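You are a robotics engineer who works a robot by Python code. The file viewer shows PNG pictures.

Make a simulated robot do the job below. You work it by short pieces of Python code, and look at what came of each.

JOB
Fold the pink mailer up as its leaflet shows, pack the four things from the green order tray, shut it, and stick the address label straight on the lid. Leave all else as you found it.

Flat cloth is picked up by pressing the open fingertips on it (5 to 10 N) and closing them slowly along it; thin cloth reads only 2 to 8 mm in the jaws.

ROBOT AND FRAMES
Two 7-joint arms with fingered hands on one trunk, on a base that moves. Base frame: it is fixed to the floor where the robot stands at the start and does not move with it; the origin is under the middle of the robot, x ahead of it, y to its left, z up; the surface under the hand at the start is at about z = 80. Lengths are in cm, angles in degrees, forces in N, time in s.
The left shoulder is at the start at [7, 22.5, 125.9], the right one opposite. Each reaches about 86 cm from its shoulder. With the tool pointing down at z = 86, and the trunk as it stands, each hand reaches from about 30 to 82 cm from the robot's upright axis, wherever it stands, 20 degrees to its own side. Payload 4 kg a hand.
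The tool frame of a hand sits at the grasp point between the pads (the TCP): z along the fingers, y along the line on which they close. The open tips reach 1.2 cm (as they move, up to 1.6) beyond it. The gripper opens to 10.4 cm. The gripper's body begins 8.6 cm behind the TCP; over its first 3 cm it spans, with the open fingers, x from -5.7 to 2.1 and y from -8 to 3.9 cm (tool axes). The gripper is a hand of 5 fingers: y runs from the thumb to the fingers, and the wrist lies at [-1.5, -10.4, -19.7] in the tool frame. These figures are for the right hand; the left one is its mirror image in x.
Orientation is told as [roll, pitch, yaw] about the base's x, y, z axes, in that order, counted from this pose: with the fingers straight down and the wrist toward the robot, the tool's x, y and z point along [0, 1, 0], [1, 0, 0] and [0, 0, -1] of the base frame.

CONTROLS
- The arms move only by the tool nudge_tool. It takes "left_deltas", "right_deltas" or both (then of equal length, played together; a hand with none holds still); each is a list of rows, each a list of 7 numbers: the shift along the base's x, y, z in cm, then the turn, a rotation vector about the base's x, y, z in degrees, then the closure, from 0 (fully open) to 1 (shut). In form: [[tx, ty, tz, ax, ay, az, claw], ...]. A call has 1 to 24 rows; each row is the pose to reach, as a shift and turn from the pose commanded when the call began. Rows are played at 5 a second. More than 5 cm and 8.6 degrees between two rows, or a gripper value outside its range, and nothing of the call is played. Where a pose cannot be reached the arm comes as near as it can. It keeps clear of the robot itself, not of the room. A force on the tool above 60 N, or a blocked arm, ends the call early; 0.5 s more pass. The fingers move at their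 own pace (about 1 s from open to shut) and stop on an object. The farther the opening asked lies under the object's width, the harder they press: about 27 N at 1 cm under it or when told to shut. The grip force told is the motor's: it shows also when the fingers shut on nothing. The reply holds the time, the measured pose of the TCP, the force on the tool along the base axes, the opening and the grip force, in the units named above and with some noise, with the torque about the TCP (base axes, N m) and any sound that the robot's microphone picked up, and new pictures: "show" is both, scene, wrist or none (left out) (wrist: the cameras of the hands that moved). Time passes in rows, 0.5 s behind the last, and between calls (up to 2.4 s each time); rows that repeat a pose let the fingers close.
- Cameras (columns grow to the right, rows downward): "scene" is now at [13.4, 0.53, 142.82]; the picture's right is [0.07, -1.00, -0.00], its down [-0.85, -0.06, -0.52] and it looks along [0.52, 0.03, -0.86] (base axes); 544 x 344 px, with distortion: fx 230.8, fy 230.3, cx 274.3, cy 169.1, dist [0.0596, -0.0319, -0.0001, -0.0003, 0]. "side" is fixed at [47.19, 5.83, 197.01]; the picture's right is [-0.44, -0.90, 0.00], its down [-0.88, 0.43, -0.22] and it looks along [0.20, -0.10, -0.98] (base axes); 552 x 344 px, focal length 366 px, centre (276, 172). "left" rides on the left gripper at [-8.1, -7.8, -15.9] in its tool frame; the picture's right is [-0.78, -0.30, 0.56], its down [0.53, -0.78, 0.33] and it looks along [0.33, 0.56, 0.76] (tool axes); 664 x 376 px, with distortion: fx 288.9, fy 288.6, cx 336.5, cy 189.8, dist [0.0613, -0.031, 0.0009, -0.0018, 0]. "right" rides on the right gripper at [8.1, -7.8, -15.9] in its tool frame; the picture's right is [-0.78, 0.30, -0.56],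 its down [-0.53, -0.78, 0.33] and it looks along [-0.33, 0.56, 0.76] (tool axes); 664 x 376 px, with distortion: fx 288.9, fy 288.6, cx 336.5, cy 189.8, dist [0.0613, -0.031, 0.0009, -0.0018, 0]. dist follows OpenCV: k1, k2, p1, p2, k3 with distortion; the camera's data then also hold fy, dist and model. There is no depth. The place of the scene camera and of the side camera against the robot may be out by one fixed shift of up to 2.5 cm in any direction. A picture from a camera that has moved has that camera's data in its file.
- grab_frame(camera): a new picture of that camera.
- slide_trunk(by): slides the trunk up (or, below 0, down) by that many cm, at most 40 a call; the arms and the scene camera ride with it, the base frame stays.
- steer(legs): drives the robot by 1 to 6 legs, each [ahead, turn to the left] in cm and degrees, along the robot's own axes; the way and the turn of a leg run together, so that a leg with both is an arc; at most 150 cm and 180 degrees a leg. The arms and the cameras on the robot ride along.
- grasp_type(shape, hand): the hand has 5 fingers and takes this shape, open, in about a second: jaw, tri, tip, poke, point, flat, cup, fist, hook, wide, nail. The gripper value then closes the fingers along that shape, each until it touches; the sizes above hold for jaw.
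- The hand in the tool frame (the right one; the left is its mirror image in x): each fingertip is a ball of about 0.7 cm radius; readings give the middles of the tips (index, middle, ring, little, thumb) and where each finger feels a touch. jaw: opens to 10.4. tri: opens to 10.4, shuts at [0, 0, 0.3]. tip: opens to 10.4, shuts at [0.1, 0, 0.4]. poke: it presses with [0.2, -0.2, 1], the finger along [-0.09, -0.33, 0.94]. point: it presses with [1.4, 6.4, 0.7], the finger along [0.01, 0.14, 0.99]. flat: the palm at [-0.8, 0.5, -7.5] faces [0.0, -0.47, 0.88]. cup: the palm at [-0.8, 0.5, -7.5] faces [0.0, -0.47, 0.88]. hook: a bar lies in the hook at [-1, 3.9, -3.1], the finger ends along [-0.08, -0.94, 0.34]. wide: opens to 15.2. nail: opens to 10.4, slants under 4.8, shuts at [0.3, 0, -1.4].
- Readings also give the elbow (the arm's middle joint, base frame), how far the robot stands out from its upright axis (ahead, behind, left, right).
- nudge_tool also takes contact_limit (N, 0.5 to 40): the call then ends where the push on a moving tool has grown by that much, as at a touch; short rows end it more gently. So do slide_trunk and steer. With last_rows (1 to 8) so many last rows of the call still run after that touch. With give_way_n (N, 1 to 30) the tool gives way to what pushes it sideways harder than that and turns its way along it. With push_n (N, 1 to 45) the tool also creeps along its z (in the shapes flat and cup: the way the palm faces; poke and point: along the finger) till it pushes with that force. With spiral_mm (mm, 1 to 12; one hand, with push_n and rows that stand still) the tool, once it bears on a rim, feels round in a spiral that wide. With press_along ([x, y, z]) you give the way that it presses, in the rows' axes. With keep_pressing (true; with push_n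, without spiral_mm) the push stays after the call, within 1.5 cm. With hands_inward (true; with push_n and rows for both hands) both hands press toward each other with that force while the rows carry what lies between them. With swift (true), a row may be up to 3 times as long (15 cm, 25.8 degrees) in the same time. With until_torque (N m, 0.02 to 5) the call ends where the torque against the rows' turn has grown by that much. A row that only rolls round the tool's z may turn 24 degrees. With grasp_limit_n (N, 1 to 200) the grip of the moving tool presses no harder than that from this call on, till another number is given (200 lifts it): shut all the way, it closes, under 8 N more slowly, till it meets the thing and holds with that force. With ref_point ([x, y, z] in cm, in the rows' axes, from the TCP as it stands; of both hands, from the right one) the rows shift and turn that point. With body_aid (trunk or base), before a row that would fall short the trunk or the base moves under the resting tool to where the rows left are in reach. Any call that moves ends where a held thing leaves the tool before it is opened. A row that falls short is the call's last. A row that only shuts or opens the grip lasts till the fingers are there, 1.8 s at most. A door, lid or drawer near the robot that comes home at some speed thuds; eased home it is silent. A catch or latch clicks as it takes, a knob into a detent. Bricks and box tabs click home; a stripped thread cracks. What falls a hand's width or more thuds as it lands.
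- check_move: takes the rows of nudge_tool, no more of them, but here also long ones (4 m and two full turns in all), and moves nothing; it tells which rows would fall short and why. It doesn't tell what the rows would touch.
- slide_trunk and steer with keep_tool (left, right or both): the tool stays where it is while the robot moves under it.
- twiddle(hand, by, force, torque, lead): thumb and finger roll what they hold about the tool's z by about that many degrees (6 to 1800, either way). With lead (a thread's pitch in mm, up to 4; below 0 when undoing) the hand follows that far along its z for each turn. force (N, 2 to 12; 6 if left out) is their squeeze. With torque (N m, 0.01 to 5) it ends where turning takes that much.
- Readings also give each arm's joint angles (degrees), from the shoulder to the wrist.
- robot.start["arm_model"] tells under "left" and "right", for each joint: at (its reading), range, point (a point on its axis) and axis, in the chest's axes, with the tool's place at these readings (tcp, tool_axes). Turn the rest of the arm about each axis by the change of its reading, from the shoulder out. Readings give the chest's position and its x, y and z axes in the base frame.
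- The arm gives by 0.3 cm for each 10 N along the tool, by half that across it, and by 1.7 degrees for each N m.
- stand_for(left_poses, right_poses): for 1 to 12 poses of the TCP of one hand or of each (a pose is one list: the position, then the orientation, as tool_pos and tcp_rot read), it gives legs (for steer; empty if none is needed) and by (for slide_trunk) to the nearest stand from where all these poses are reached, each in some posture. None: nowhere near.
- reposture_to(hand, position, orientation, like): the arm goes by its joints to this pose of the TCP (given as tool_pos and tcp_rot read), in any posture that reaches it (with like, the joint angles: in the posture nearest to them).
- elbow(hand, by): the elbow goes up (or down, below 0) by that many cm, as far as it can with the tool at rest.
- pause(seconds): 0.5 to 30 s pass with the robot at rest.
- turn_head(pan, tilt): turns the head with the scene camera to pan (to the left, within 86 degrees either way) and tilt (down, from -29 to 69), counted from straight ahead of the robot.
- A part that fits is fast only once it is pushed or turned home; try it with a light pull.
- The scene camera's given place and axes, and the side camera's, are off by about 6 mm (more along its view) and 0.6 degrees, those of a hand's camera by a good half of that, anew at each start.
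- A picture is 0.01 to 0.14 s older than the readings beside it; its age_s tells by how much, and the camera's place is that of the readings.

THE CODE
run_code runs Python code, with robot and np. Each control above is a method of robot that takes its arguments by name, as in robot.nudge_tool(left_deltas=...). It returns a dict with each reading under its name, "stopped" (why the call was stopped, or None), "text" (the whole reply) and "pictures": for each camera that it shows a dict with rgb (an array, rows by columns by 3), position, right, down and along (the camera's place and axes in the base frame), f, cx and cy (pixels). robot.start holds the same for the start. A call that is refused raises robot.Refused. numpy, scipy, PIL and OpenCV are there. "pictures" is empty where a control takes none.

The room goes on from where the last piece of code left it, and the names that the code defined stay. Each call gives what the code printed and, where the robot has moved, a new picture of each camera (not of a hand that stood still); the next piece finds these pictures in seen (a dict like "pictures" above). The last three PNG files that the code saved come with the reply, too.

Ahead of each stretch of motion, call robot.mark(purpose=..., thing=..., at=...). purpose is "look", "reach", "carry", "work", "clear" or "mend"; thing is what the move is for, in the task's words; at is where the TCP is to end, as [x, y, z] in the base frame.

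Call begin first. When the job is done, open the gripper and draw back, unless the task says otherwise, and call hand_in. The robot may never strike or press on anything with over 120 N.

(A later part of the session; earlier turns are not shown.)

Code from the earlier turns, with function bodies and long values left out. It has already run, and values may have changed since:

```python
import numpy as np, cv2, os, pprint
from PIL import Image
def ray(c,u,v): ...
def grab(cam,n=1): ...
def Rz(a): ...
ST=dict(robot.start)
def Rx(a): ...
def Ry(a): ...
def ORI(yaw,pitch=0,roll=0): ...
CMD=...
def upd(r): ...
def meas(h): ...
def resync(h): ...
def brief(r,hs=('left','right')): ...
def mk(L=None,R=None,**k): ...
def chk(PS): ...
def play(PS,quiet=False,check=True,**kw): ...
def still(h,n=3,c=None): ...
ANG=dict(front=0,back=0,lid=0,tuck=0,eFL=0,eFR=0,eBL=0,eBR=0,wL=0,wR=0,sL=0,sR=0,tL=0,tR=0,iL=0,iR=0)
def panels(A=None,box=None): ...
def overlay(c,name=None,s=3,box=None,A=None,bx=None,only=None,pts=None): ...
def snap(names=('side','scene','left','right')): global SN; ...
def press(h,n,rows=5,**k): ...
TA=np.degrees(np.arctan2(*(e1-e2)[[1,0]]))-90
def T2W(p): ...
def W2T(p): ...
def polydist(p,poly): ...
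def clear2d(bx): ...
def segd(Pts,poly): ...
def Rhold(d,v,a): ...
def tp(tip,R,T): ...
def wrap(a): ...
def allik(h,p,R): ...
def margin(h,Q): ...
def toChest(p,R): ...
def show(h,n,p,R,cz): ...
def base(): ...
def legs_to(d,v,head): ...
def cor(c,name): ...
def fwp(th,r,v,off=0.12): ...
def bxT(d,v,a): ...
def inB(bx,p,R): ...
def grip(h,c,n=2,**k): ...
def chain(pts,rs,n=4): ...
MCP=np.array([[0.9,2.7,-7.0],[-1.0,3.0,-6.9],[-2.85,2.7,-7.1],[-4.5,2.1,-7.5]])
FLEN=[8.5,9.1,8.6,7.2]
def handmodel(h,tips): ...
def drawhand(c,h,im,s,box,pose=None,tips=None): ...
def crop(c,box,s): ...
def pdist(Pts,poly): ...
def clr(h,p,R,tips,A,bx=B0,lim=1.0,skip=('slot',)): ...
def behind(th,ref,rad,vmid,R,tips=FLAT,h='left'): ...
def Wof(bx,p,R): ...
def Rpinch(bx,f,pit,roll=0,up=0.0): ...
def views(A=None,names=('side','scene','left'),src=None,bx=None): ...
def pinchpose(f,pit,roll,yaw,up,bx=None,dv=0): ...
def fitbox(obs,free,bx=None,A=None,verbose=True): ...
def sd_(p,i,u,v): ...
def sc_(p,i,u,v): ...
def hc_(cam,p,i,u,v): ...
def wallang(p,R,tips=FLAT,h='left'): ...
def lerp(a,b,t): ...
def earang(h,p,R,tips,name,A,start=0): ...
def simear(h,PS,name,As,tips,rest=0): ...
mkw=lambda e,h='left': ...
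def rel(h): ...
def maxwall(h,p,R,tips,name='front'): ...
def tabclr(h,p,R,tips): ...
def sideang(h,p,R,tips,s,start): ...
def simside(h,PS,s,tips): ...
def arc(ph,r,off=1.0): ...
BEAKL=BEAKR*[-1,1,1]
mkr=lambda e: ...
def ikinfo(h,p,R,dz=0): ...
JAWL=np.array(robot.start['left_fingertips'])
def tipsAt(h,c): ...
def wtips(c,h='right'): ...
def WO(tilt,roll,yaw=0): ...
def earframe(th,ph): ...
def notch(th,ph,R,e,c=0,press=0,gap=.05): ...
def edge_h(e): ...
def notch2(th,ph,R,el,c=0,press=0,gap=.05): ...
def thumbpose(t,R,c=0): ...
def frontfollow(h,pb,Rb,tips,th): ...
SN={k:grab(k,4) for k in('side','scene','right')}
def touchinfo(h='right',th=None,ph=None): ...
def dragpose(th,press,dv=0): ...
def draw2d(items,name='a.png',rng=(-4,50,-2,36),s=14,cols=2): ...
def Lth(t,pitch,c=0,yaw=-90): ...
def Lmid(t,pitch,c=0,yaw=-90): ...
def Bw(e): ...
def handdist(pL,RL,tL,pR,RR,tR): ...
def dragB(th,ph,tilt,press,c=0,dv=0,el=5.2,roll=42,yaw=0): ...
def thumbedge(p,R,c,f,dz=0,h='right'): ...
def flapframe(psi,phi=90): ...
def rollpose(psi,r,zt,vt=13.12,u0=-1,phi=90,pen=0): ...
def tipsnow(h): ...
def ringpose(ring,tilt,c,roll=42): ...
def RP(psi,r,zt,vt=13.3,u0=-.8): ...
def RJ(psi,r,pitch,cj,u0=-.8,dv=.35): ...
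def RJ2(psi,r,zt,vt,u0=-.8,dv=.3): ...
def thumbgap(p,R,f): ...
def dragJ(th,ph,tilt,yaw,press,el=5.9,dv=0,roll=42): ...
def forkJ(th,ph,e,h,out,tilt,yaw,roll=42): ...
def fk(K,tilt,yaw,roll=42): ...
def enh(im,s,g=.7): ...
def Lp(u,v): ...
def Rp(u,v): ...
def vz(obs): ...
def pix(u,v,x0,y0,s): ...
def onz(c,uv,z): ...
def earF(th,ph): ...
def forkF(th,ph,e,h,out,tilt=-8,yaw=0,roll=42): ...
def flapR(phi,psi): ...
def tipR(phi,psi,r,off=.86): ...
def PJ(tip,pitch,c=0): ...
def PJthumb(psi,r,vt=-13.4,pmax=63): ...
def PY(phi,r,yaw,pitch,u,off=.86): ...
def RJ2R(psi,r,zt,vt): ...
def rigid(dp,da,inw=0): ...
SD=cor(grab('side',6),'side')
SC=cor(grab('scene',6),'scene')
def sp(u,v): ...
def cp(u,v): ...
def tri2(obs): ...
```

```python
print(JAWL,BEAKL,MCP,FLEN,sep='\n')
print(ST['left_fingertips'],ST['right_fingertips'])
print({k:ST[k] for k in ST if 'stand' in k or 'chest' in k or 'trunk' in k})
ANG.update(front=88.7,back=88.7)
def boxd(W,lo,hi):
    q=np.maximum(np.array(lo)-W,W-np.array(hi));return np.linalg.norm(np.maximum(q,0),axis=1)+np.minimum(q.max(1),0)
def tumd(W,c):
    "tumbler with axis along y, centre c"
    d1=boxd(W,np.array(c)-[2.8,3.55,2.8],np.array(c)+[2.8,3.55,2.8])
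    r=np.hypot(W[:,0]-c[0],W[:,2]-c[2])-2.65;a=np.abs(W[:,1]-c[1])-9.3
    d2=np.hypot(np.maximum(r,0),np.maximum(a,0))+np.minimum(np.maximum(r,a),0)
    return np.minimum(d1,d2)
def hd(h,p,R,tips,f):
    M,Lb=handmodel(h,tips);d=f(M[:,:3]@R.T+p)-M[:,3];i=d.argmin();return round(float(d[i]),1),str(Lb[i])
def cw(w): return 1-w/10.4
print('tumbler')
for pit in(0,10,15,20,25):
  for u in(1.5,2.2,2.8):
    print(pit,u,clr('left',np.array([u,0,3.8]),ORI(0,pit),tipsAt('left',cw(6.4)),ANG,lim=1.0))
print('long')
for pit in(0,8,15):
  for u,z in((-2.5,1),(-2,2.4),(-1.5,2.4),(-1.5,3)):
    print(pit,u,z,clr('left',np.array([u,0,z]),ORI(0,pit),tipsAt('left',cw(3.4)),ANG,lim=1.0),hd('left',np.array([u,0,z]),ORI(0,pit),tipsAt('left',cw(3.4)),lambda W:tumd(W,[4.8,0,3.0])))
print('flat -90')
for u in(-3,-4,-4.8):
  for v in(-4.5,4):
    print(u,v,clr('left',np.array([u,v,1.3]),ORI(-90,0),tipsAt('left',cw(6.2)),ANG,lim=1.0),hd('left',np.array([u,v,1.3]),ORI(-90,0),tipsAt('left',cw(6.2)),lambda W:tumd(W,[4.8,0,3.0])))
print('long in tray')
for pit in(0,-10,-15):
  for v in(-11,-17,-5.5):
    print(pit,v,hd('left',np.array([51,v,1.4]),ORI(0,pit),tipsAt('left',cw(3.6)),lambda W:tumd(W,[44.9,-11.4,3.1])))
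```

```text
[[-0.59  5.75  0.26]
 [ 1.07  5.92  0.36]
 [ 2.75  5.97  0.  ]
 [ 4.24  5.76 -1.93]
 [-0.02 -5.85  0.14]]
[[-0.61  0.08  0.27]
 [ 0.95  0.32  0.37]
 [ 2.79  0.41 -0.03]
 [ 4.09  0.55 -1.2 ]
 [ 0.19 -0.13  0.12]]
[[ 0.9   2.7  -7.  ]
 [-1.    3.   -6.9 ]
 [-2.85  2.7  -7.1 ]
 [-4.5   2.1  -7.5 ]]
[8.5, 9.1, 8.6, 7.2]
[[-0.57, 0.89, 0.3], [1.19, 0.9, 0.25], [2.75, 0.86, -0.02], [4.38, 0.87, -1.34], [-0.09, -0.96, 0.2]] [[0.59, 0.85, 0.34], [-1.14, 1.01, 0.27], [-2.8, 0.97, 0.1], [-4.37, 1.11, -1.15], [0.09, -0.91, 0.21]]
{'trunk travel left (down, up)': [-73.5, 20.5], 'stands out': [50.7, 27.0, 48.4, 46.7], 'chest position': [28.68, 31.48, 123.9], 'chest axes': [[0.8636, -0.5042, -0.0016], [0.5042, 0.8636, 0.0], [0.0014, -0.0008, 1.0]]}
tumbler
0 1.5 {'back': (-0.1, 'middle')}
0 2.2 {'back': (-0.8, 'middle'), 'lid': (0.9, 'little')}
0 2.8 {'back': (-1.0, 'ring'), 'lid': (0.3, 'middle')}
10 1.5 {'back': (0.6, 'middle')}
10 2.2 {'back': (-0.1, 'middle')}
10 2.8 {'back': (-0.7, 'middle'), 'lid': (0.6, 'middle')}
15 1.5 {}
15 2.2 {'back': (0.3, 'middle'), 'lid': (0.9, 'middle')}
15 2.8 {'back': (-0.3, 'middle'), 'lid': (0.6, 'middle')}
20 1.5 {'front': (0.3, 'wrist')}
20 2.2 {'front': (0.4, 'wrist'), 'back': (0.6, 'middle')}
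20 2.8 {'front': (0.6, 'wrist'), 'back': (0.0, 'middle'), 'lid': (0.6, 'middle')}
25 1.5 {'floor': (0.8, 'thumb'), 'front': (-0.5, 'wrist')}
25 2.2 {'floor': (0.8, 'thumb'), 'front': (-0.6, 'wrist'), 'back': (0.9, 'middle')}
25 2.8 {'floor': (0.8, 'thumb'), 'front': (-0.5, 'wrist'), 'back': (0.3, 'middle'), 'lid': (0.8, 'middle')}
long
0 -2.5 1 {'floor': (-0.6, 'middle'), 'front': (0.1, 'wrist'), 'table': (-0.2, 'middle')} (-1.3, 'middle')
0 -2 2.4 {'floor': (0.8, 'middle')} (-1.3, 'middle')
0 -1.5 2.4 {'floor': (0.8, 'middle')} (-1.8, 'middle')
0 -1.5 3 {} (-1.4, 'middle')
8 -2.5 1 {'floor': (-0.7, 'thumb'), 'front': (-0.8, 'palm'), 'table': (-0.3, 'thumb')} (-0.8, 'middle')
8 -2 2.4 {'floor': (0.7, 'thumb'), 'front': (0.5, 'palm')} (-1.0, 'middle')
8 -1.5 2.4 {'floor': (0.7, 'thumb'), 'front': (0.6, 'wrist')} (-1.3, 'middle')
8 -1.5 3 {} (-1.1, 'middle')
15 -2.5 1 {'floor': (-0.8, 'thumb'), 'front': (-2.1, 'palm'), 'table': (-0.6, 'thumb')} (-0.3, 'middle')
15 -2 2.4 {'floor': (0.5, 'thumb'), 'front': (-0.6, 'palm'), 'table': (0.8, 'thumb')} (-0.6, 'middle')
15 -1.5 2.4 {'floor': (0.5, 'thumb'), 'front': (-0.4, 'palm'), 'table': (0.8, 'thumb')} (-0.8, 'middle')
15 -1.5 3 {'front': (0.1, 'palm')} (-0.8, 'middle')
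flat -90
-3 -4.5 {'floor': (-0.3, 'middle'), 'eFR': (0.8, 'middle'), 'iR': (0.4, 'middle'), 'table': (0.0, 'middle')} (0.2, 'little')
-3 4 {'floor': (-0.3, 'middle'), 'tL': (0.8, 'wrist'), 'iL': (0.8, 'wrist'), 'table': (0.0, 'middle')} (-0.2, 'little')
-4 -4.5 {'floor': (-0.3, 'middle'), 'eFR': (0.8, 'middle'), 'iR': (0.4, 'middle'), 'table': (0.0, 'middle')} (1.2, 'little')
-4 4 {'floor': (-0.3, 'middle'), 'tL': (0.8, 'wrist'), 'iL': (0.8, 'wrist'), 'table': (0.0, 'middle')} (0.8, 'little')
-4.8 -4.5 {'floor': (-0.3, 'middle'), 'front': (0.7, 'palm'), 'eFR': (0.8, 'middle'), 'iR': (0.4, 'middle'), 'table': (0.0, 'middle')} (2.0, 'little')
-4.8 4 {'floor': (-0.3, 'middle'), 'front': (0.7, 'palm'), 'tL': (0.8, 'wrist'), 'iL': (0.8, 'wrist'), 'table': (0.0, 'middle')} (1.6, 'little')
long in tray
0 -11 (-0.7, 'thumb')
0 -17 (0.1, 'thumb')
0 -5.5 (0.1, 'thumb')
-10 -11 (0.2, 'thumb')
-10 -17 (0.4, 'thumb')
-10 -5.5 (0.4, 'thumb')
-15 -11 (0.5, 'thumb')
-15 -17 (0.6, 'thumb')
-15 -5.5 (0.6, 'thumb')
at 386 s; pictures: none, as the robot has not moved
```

```python
am=robot.start['arm_model']['left']
print([(j['range']) for j in am['joints']] if 'joints' in am else am)
BOX={'o':T2W([22.6,-45.2,0.15]),'a':TA-0.3}
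HZ=10.15;HU=8.1
def wingpose(h,w,phi,lean=45,mis=30,r=10,dep=6):
    "box-frame TCP pose pinching the wing folded by w with the lid phi from upright"
    s=1 if h=='left' else -1
    # build for left then mirror
    Rw=Rz(mis)@Rx(-lean)@ORI(180,0)   # wing flat: depth +v, fingers in front
    p=np.array([0,dep,r]);p=Rz(w)@p+[0,11.15,0];R=Rz(w)@Rw
    p=Ry(-phi)@p+[HU,0,HZ];R=Ry(-phi)@R
    if s<0:
        M=np.diag([1,-1,1]);p=M@p;R=M@R@np.diag([-1,1,1])
    return p,R
p,R=wingpose('left',0,0,45,0);print(p,R.round(2),p+R@[1.5,-10.4,-19.7])
for lean in(20,45):
  for mis in(0,30,45):
    print('lean',lean,'mis',mis)
    for w,phi in((0,0),(50,0),(97,0),(97,40)):
        p,R=inB(BOX,*wingpose('left',w,phi,lean,mis))
        print('   ',w,phi,[ikinfo('left',p,R,dz) for dz in(0,12)])
```

```text
{'at': [22.38, 5.52, -24.76, 130.25, -1.35, -114.69, 24.74], 'range': [[-66.0, 170.0], [-23.0, 147.0], [-147.0, 147.0], [2.0, 144.0], [-164.0, 164.0], [-115.0, 115.0], [-172.0, 172.0]], 'point': [[6.98, 15.52, 0.01], [6.98, 22.52, 0.0], [10.73, 23.47, -9.11], [21.2, 24.85, -29.75], [26.93, 20.69, -22.52], [35.52, 12.67, -5.02], [38.83, 12.67, -9.41]], 'axis': [[0.0, -1.0, 0.0001], [0.9247, 0.0001, 0.3808], [-0.379, -0.0961, 0.9204], [-0.3541, -0.9039, -0.2402], [-0.4077, 0.3803, -0.8302], [-0.3342, -0.9082, -0.2519], [-0.6018, -0.0001, 0.7986]], 'slides': [False, False, False, False, False, False, False], 'tcp': [45.97, 11.17, -24.75], 'tool_axes': [[-0.0001, 1.0, 0.0], [1.0, 0.0001, 0.0], [0.0, 0.0, -1.0]]}
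[ 8.1  17.15 20.15] [[-0.   -1.    0.  ]
 [-0.71  0.   -0.71]
 [ 0.71 -0.   -0.71]] [18.5  30.02 35.14]
lean 20 mis 0
    0 0 [([91, 28, -100, 65, 130, -102, -149], 12), ([74, 25, -91, 57, 116, -99, -156], 15)]
    50 0 [([49, 38, -40, 101, 97, -93, -86], 22), ([31, 29, -30, 94, 80, -94, -100], 20)]
    97 0 [([31, 24, -27, 124, 53, -93, -36], 19), ([8, -1, -8, 117, 31, -95, -71], 20)]
    97 40 [([-22, 5, -14, 139, 27, -52, -94], 5), ([-26, 7, -14, 119, 43, -31, -113], 25)]
lean 20 mis 30
    0 0 [([72, 38, -68, 79, 115, -95, -116], 20), ([56, 33, -59, 71, 101, -93, -125], 21)]
    50 0 [([33, 30, -21, 115, 73, -93, -58], 21), ([16, 17, -12, 108, 56, -93, -79], 21)]
    97 0 [([30, 18, -33, 130, 26, -101, -9], 13), ([3, -2, -18, 122, 7, -85, -41], 20)]
    97 40 [([-22, 16, -32, 136, -27, -35, -22], 7), ([-24, 16, -31, 115, -61, -17, 15], 29)]
lean 20 mis 45
    0 0 [([58, 37, -47, 87, 102, -94, -99], 20), ([43, 31, -40, 79, 89, -93, -111], 22)]
    50 0 [([29, 27, -19, 121, 60, -94, -45], 20), ([10, 6, -5, 114, 40, -94, -73], 20)]
    97 0 [([47, 28, -54, 130, 27, -100, 23], 14), ([3, -2, -24, 122, -7, -84, -23], 21)]
    97 40 [([-19, 16, -40, 134, -52, -43, 9], 10), ([-21, 16, -38, 112, -80, -32, 42], 31)]
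lean 45 mis 0
    0 0 [([74, 35, -76, 63, 130, -106, -162], 9), ([88, -12, 139, 50, -112, -107, 134], 7)]
    50 0 [([23, 26, -8, 112, 85, -95, -105], 20), ([12, 18, -5, 102, 74, -93, -125], 21)]
    97 0 [([7, -2, -12, 137, 22, -92, -75], 7), ([-8, 2, -13, 125, 24, -67, -85], 18)]
    97 40 [([-30, 11, -19, 129, 53, -13, -136], 14), ([-28, 9, -18, 105, 134, -18, 140], 29)]
lean 45 mis 30
    0 0 [([48, 40, -37, 86, 110, -92, -130], 22), ([36, 32, -31, 76, 98, -93, -144], 21)]
    50 0 [([13, 6, 2, 129, 51, -98, -89], 14), ([-1, -1, 6, 118, 46, -86, -112], 21)]
    97 0 [([7, -4, -31, 135, -18, -90, -47], 8), ([-5, 5, -32, 124, -19, -65, -36], 20)]
    97 40 [([-18, 19, -46, 123, -91, -40, 21], 21), ([-17, 17, -46, 99, -115, -44, 52], 39)]
lean 45 mis 45
    0 0 [([34, 33, -17, 97, 94, -92, -115], 22), ([23, 22, -10, 87, 81, -94, -132], 20)]
    50 0 [([9, -1, -1, 135, 33, -95, -82], 9), ([-6, -1, -1, 123, 34, -73, -97], 20)]
    97 0 [([10, -7, -38, 130, -34, -95, -33], 13), ([0, 2, -39, 119, -35, -75, -18], 24)]
    97 40 [([-11, 16, -54, 119, -91, -59, 27], 25), ([-9, 15, -56, 95, -102, -63, 51], 37)]
at 386 s; pictures: none, as the robot has not moved
```

```python
Image.fromarray(enh(SD['rgb'][40:110,130:220],12,1.5)).save('a.png')
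Image.fromarray(enh(SC['rgb'][30:100,160:250],12,1.5)).save('b.png')
for n,a,b in [('shelf top',(598,185),(460,150)),('shelf bot',(612,212),(463,165))]:
    X,e=tri2([(SD,sp(*a)),(SC,pix(*b,0,0,2.5))]);print(n,W2T(X),e)
def TP(p,yaw=0,pitch=0,roll=0): return T2W(p),ORI(TA+yaw,pitch,roll)
for n,(p,R) in dict(green=TP([57.7,-15,1.3],0,0),green4=TP([57.7,-15,1.3],0,4),long=TP([51,-11,1.3]),tum=TP([45,-11.4,3.8],0,10),card=TP([36.5,-14.7,1.2],-28),
   pg=inB(BOX,[-4.4,-4,1.5],ORI(-90)),pg_up=inB(BOX,[-4.4,-4,14],ORI(-90)),pt=inB(BOX,[1.5,0,4],ORI(0,10)),pt_up=inB(BOX,[0,0,16],ORI(0,10)),via=inB(BOX,[-3,22,16],ORI(0,10))).items():
    print(n,[ikinfo('left',p,R,dz) for dz in(0,-10,-15)])
```

```text
shelf top [ 48.14 -20.11  29.42] [0.22 0.22]
shelf bot [ 48.28 -19.84  27.78] [0.22 0.22]
green [None, ([67, 6, 1, 24, 6, -54, -7], 21), ([67, 6, 2, 32, 5, -62, -7], 28)]
green4 [None, ([61, 6, 2, 34, 6, -54, -7], 28), ([62, 6, 2, 41, 5, -62, -7], 28)]
long [([45, 8, 7, 45, 8, -55, -13], 30), ([48, 8, 8, 59, 6, -71, -11], 30), ([51, 8, 8, 63, 6, -78, -11], 30)]
tum [([26, 6, 11, 79, 11, -59, -14], 28), ([32, 6, 12, 89, 9, -75, -12], 28), ([37, 6, 11, 91, 8, -82, -11], 29)]
card [([20, 7, 13, 86, 26, -79, -41], 29), ([27, 7, 14, 96, 24, -94, -35], 20), ([30, 22, 0, 99, 39, -93, -19], 21)]
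pg [([14, -2, -32, 98, 36, -88, -51], 21), ([28, 5, -40, 108, 48, -94, -32], 21), ([38, 9, -45, 111, 57, -93, -22], 21)]
pg_up [([33, 7, -43, 110, 53, -94, -27], 21), ([53, 11, -49, 112, 69, -93, -11], 22), ([62, 12, -50, 112, 76, -92, -6], 22)]
pt [([5, -2, -44, 108, -30, -78, 41], 20), ([15, -5, -46, 118, -26, -97, 36], 17), ([88, 14, -102, 121, 37, -96, 109], 18)]
pt_up [([89, 11, -110, 122, 36, -94, 117], 21), ([87, 14, -88, 125, 43, -107, 102], 8), ([88, 13, -78, 124, 47, -112, 96], 2)]
via [None, None, None]
at 386 s; pictures: a.png, b.png
```

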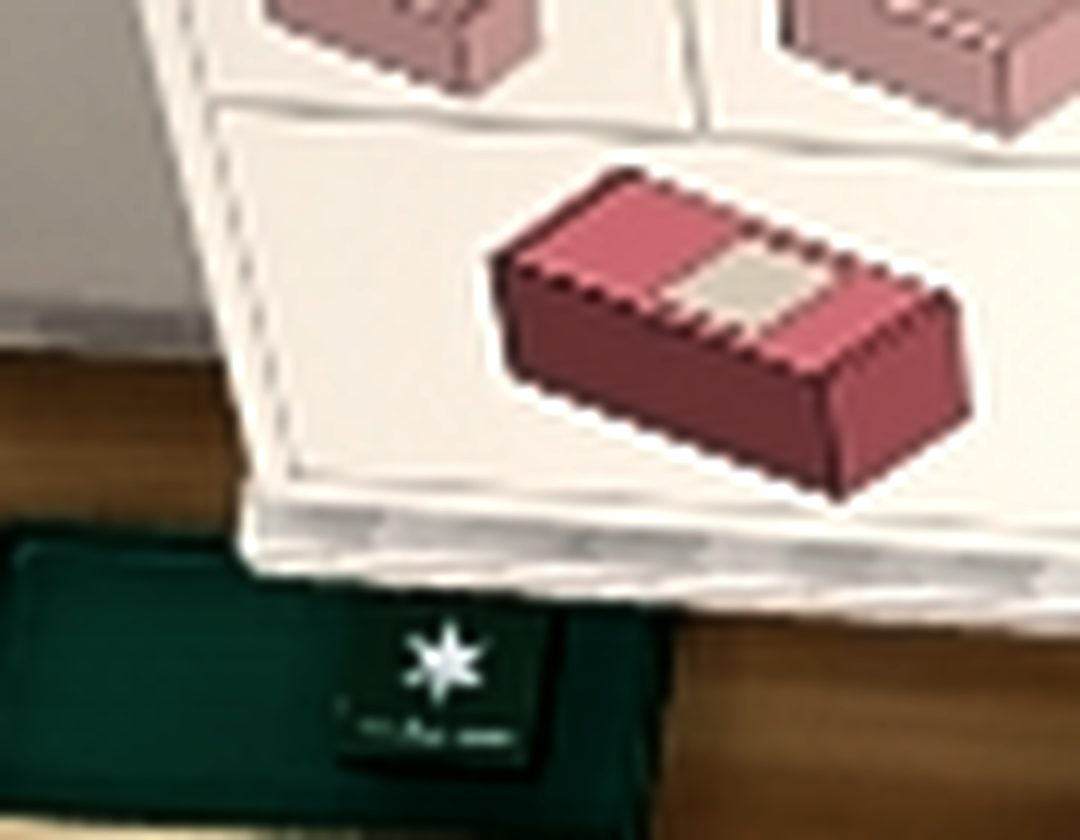

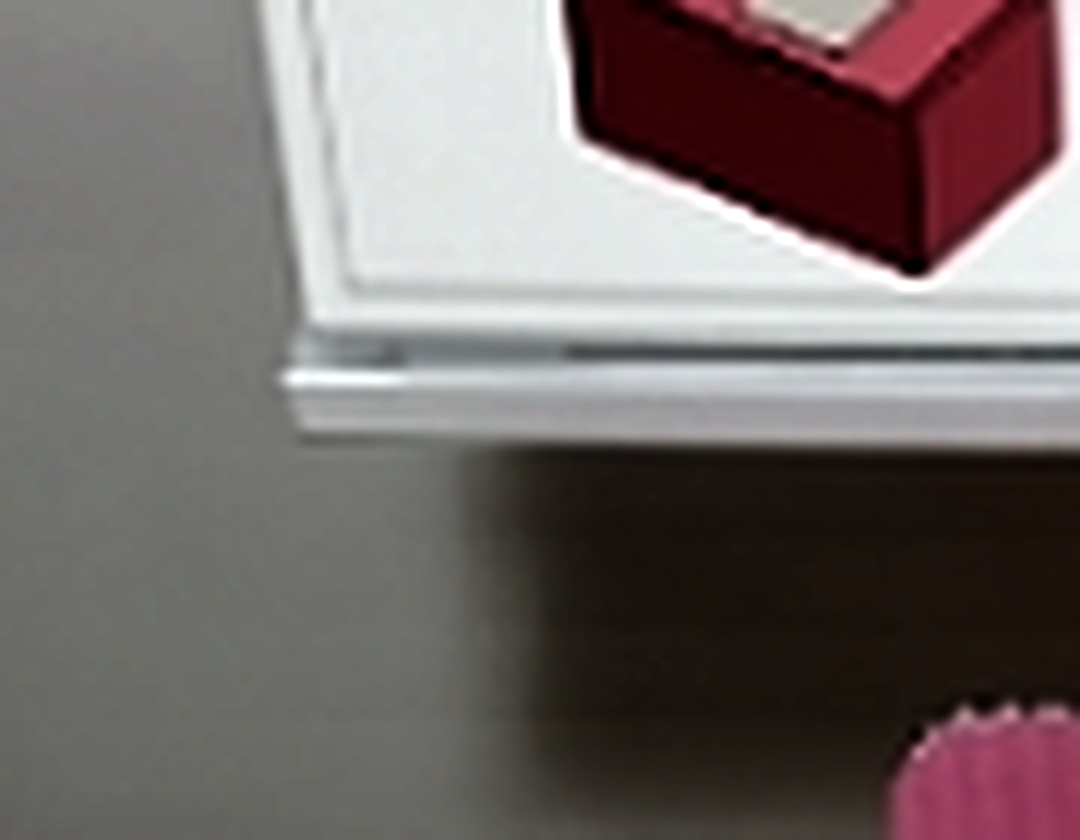

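```python
pl,Rl,_=CMD['left'];pr,Rr,_=CMD['right']
robot.mark(purpose='carry',thing='pink mailer',at=(pl-[0,0,.65]).round(1).tolist())
r=play(mk(L=[(pl-[0,0,.65],Rl,1)],R=[(pr-[0,0,1.05],Rr,1)],v=.6,ease=False),contact_limit=5)
robot.mark(purpose='clear',thing='pink mailer',at=np.round(CMD['left'][0],1).tolist())
r=upd(robot.nudge_tool(left_deltas=still('left',2,.55),right_deltas=still('right',2,.55),grasp_limit_n=200));CMD['left'][2]=CMD['right'][2]=.55
brief(r)
snap();views()
```

```text
2 rows: every row is in reach
STOPPED: stopped in row 2 (right hand): the force on the tool changed by as much as was asked; the commanded pose now lies on the row's line, as far along as the tool got
 > left_touch: [[-0.47, 0.38, 0.26], [1.09, 0.32, 0.18], [2.67, 0.29, -0.16], [4.41, 0.29, -1.29], [0.02, -0.68, 0.21]]
 > right_touch: [[0.64, 0.41, 0.25], [-1.16, 0.53, 0.19], [-2.78, 0.5, 0.05], [-4.33, 0.65, -1.31], [0.1, -0.51, 0.37]]
 > left joints allow a turn about the tool's z of: [150.0, -140.0]
 > right joints allow a turn about the tool's z of: [120.0, -150.0]
 > stopped in row 2 (right hand): the force on the tool changed by as much as was asked; the commanded pose now lies on the row's line, as far along as the tool got
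left pos [70.79, 17.77, 82.58] B [-0.9 12.   2.4] rot [0.0, -4.6, -122.8] F [-0.3, 1.3, 2.9] w 0.75 g 19.8 q [26, 35, -43, 99, 77, -71, -56]
right pos [58.38, -2.84, 82.76] B [ -1.  -12.1   2.6] rot [0.3, -5.0, 58.8] F [-0.4, 0.3, 0.8] w 0.69 g 19.9 q [16, 31, -23, 100, 72, -82, -62]
 > left_mean force: [-1.16, 0.1, 2.64]
 > right_mean force: [-0.08, 0.69, 1.37]
 > left joints allow a turn about the tool's z of: [150.0, -140.0]
 > right joints allow a turn about the tool's z of: [120.0, -150.0]
left pos [70.54, 17.88, 82.55] B [-1.1 11.9  2.4] rot [-0.2, -5.1, -122.7] F [-0.5, -0.8, 3.1] w 4.57 g 0.0 q [26, 35, -42, 99, 77, -71, -57]
right pos [58.38, -2.82, 82.77] B [ -1.  -12.1   2.6] rot [0.6, -5.1, 58.6] F [0.0, 0.6, 2.4] w 4.36 g 0.1 q [16, 31, -23, 100, 72, -82, -62]
at 390 s; pictures: scene, right, left, side, a.png, b.png, c.png
```

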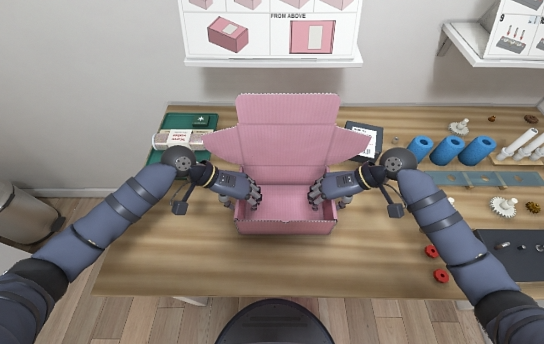

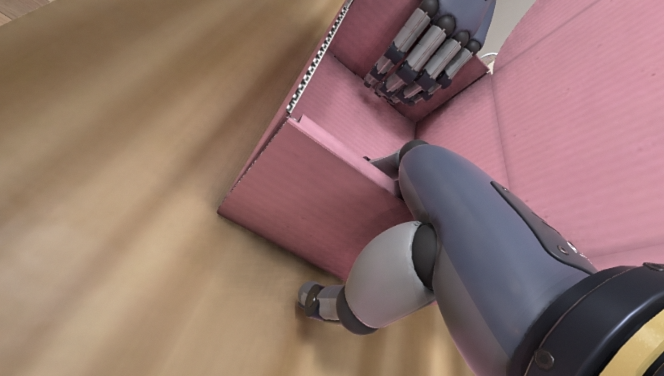

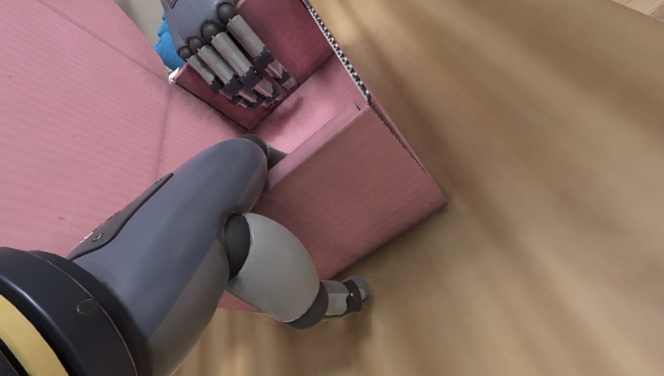

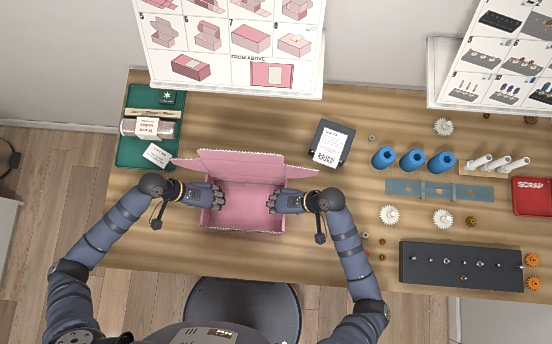

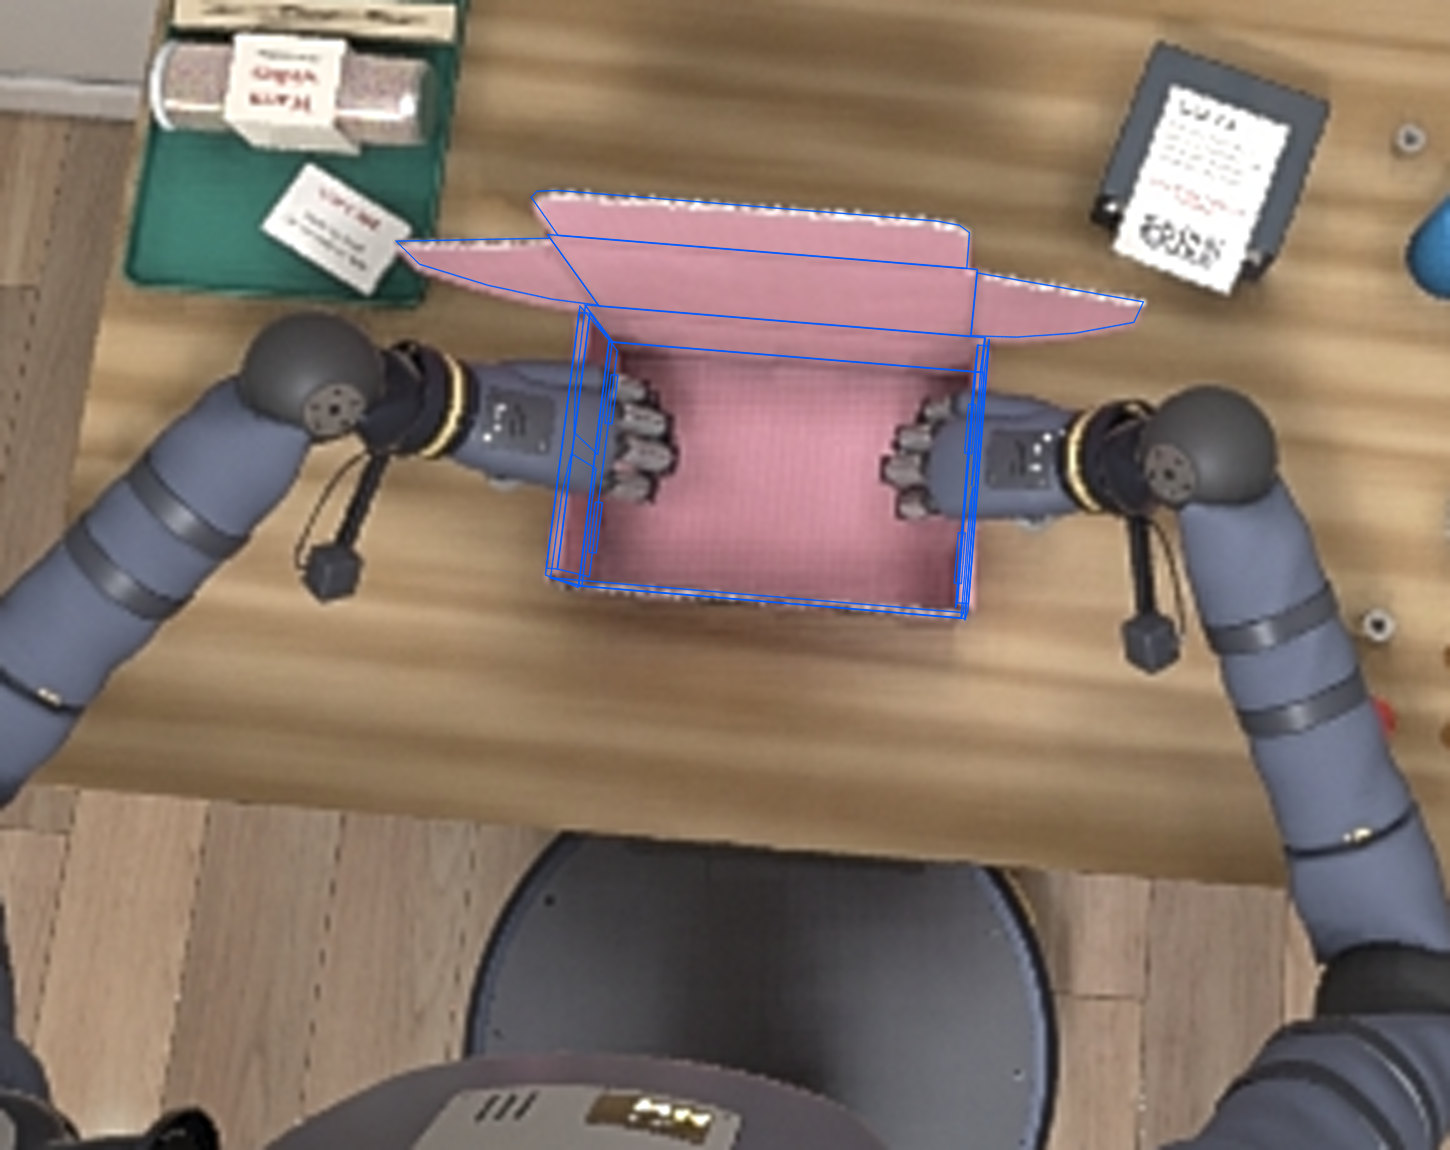

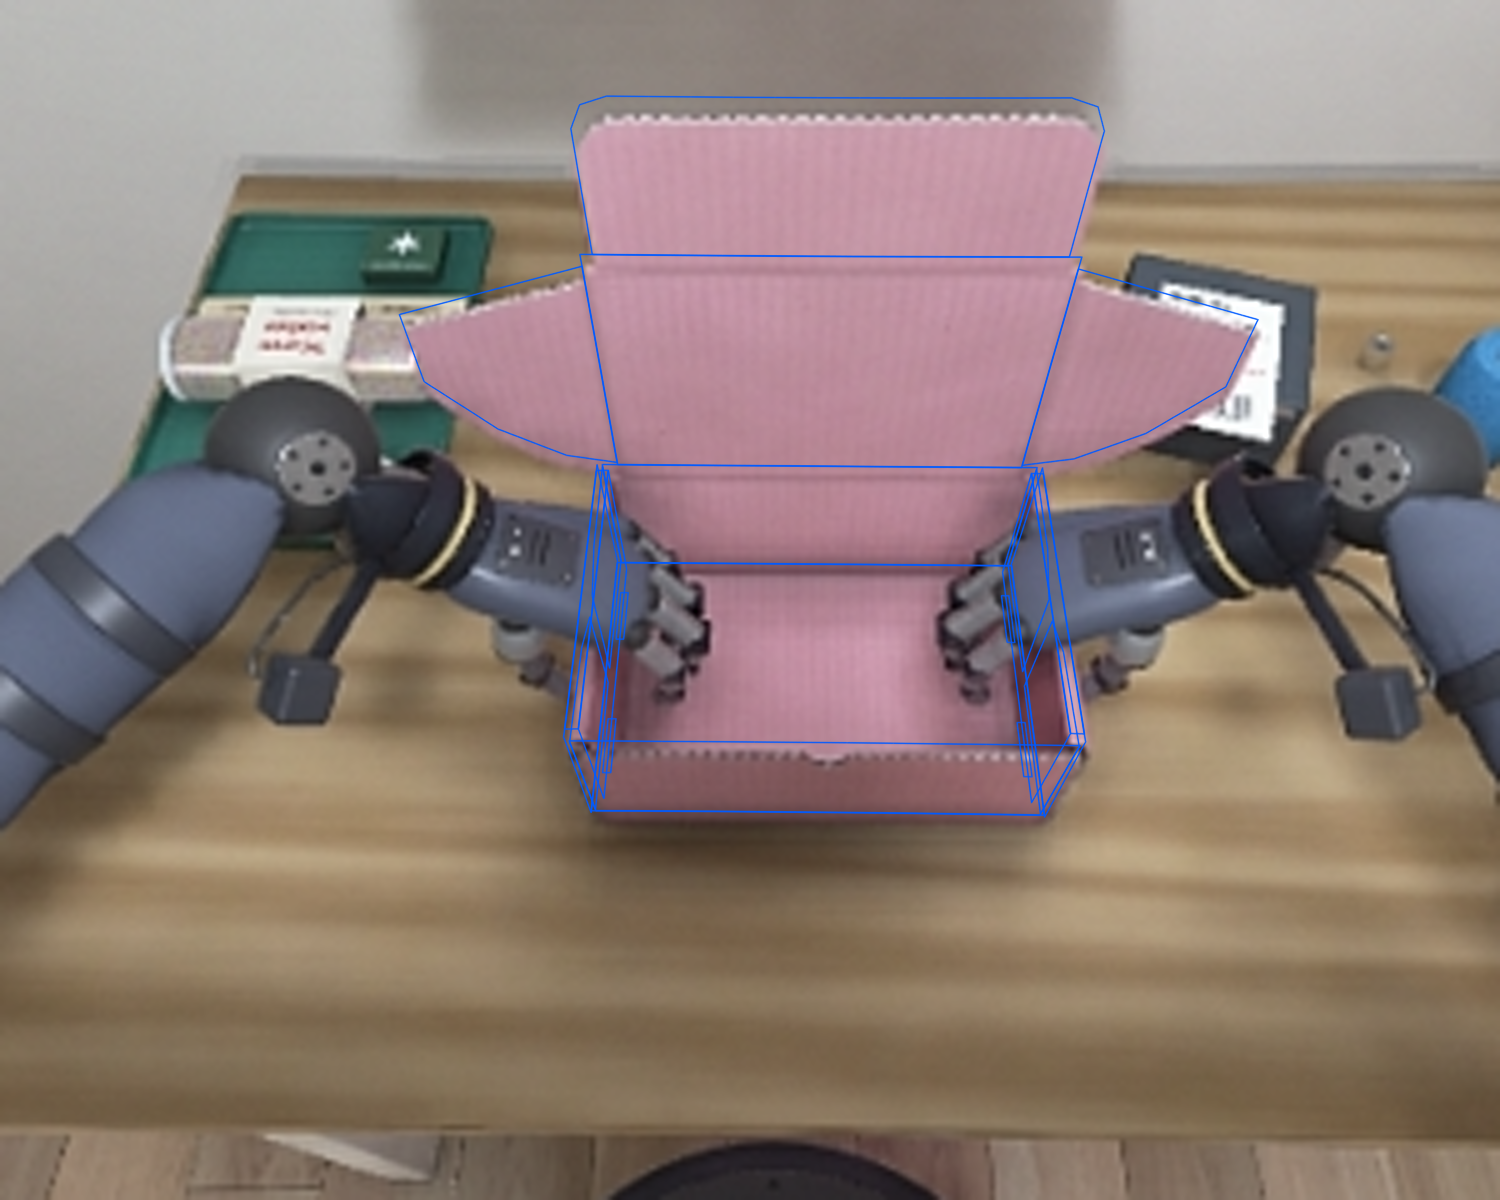

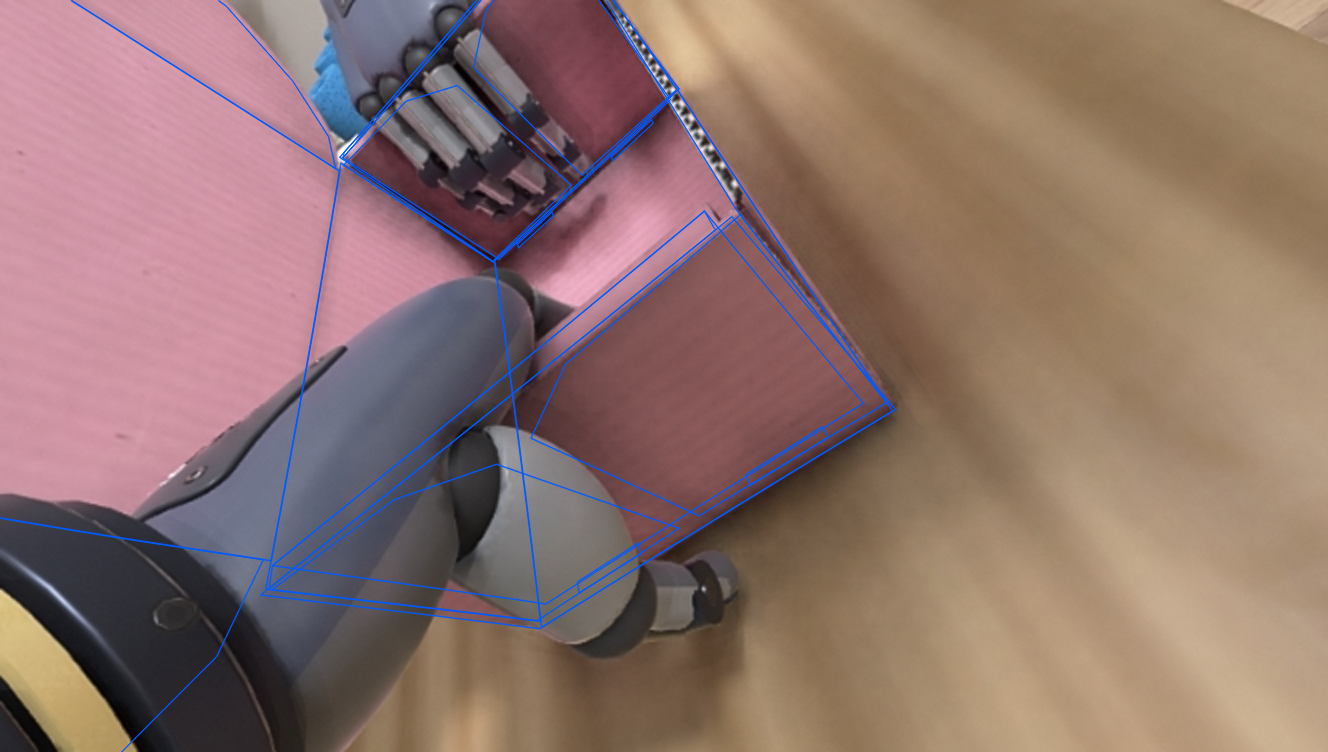

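```python
BOX={'o':T2W([22.4,-45.3,0.1]),'a':TA-0.3}
OBST={'shelf':lambda T:boxd(T,[48,-66,27.5],[70,-19.7,70]),'tum':lambda T:tumd(T,[45,-11.4,3.1]),'long':lambda T:boxd(T,[49.6,-20.2,0],[52.5,-1.6,1.8]),
 'disp':lambda T:boxd(T,[35,-79,0],[53.5,-64,11]),'blue':lambda T:boxd(T,[38,-115,0],[49,-84,11]),'table':lambda T:T[:,2]}
def pathclr(PS,lim=1.0,A=None,skip=(),held=None,dz=0):
    for h,ps in PS.items():
        best={}
        for i,(p,R,c) in enumerate(ps):
            M,Lb=handmodel(h,tipsAt(h,c))
            if held is not None: M=np.vstack([M,held]);Lb=np.r_[Lb,['held']*len(held)]
            W=M[:,:3]@R.T+p+[0,0,dz];T=W2T(W);ds={n:f(T) for n,f in OBST.items() if n not in skip}
            for n,Pn in panels(A).items():
                if n.startswith(('slot','e')) or n in skip: continue
                ds[n]=pdist(W,Pn)-.14
            for n,d in ds.items():
                d=d-M[:,3];j=d.argmin()
                if d[j]<lim and (n not in best or d[j]<best[n][0]): best[n]=(round(float(d[j]),1),str(Lb[j]),i)
        print(h,len(ps),best)
def Tt(p,yaw=0,pitch=0,c=0,roll=0): return (T2W(p),ORI(TA+yaw,pitch,roll),c)
def Bb(p,yaw=0,pitch=0,c=0,roll=0): return (*inB(BOX,p,ORI(yaw,pitch,roll)),c)
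resync('left');resync('right')
PS=mk(L=[Bb([-1.1,12,8],-92,5,.55),Bb([-1.1,13,14],-90,5,.55),Tt([24,-19,17],-60,3,.45),Tt([35,-13.5,20],-22,2,.35),Tt([45,-13.5,21],0,2,.3)],
      R=[Bb([-1,-12.1,8],89,5,.55),Bb([-1,-13,14],89,5,.55),Bb([-1.5,-18,21],89,5,.55),Bb([-2,-21,25],89,5,.55)])
pathclr(PS,1.5);chk(PS)
```

```text
left 17 {'sL': (0.9, 'palm', 0), 'tL': (0.7, 'palm', 0), 'iL': (0.7, 'palm', 0)}
right 17 {'sR': (-0.1, 'palm', 0), 'tR': (-0.4, 'palm', 0), 'iR': (-0.4, 'palm', 0)}
17 rows: every row is in reach
at 390 s; pictures: scene, side
```

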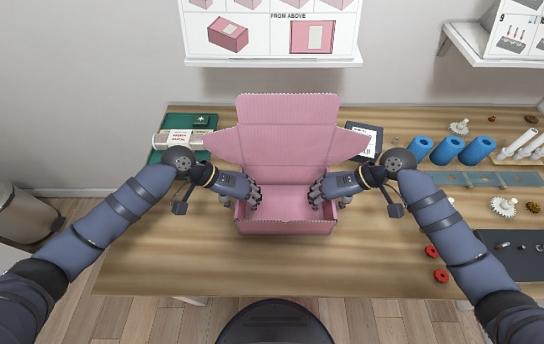

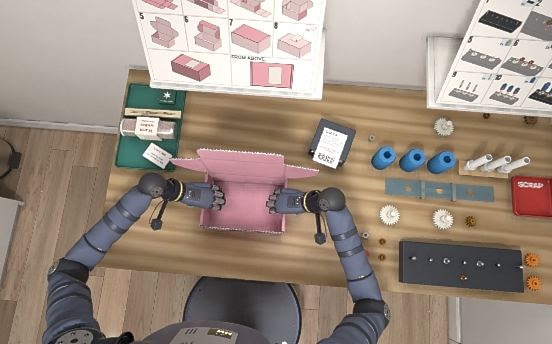

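```python
robot.mark(purpose='reach',thing='small green box in the order tray',at=T2W([45,-13.5,11]).round(1).tolist())
r=play(PS)
snap();L1=SN['left']
r=upd(robot.slide_trunk(by=-10));resync('left');resync('right');brief(r)
snap();L2=grab('left',3)
Image.fromarray(enh(L1['rgb'],2,.8)).save('a.png');Image.fromarray(enh(L2['rgb'],2,.8)).save('b.png')
overlay(SN['right'],'c.png',s=2)
print(W2T(meas('left')[0]),ST['chest position'])
```

```text
17 rows: every row is in reach
 > left joints allow a turn about the tool's z of: [90.0, -80.0]
 > right joints allow a turn about the tool's z of: [180.0, -150.0]
left pos [100.84, 22.97, 101.09] B [22.5 31.9 21. ] rot [-0.1, -1.9, -30.3] F [-0.1, 0.2, -0.7] w 7.23 g 0.1 q [51, 37, -32, 86, 38, -80, 23]
right pos [52.68, -10.07, 104.82] B [ -2.  -21.1  24.7] rot [0.2, -5.0, 57.9] F [0.1, 0.3, 0.6] w 4.36 g 0.0 q [31, 49, -10, 114, 99, -98, -44]
left pos [100.94, 23.03, 91.22] B [22.6 32.  11.1] rot [-0.1, -2.3, -30.3] F [0.5, -0.2, 0.1] w 7.23 g 0.1 q [51, 36, -32, 86, 38, -80, 23]
right pos [52.6, -9.98, 95.06] B [ -2.1 -21.1  15. ] rot [0.2, -5.0, 57.9] F [-0.7, 0.2, -0.5] w 4.36 g 0.1 q [31, 49, -10, 114, 99, -98, -44]
[ 45.14 -13.43  11.22] [28.5, 31.6, 113.95]
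at 395 s; pictures: scene, right, left, side, a.png, b.png, c.png
```

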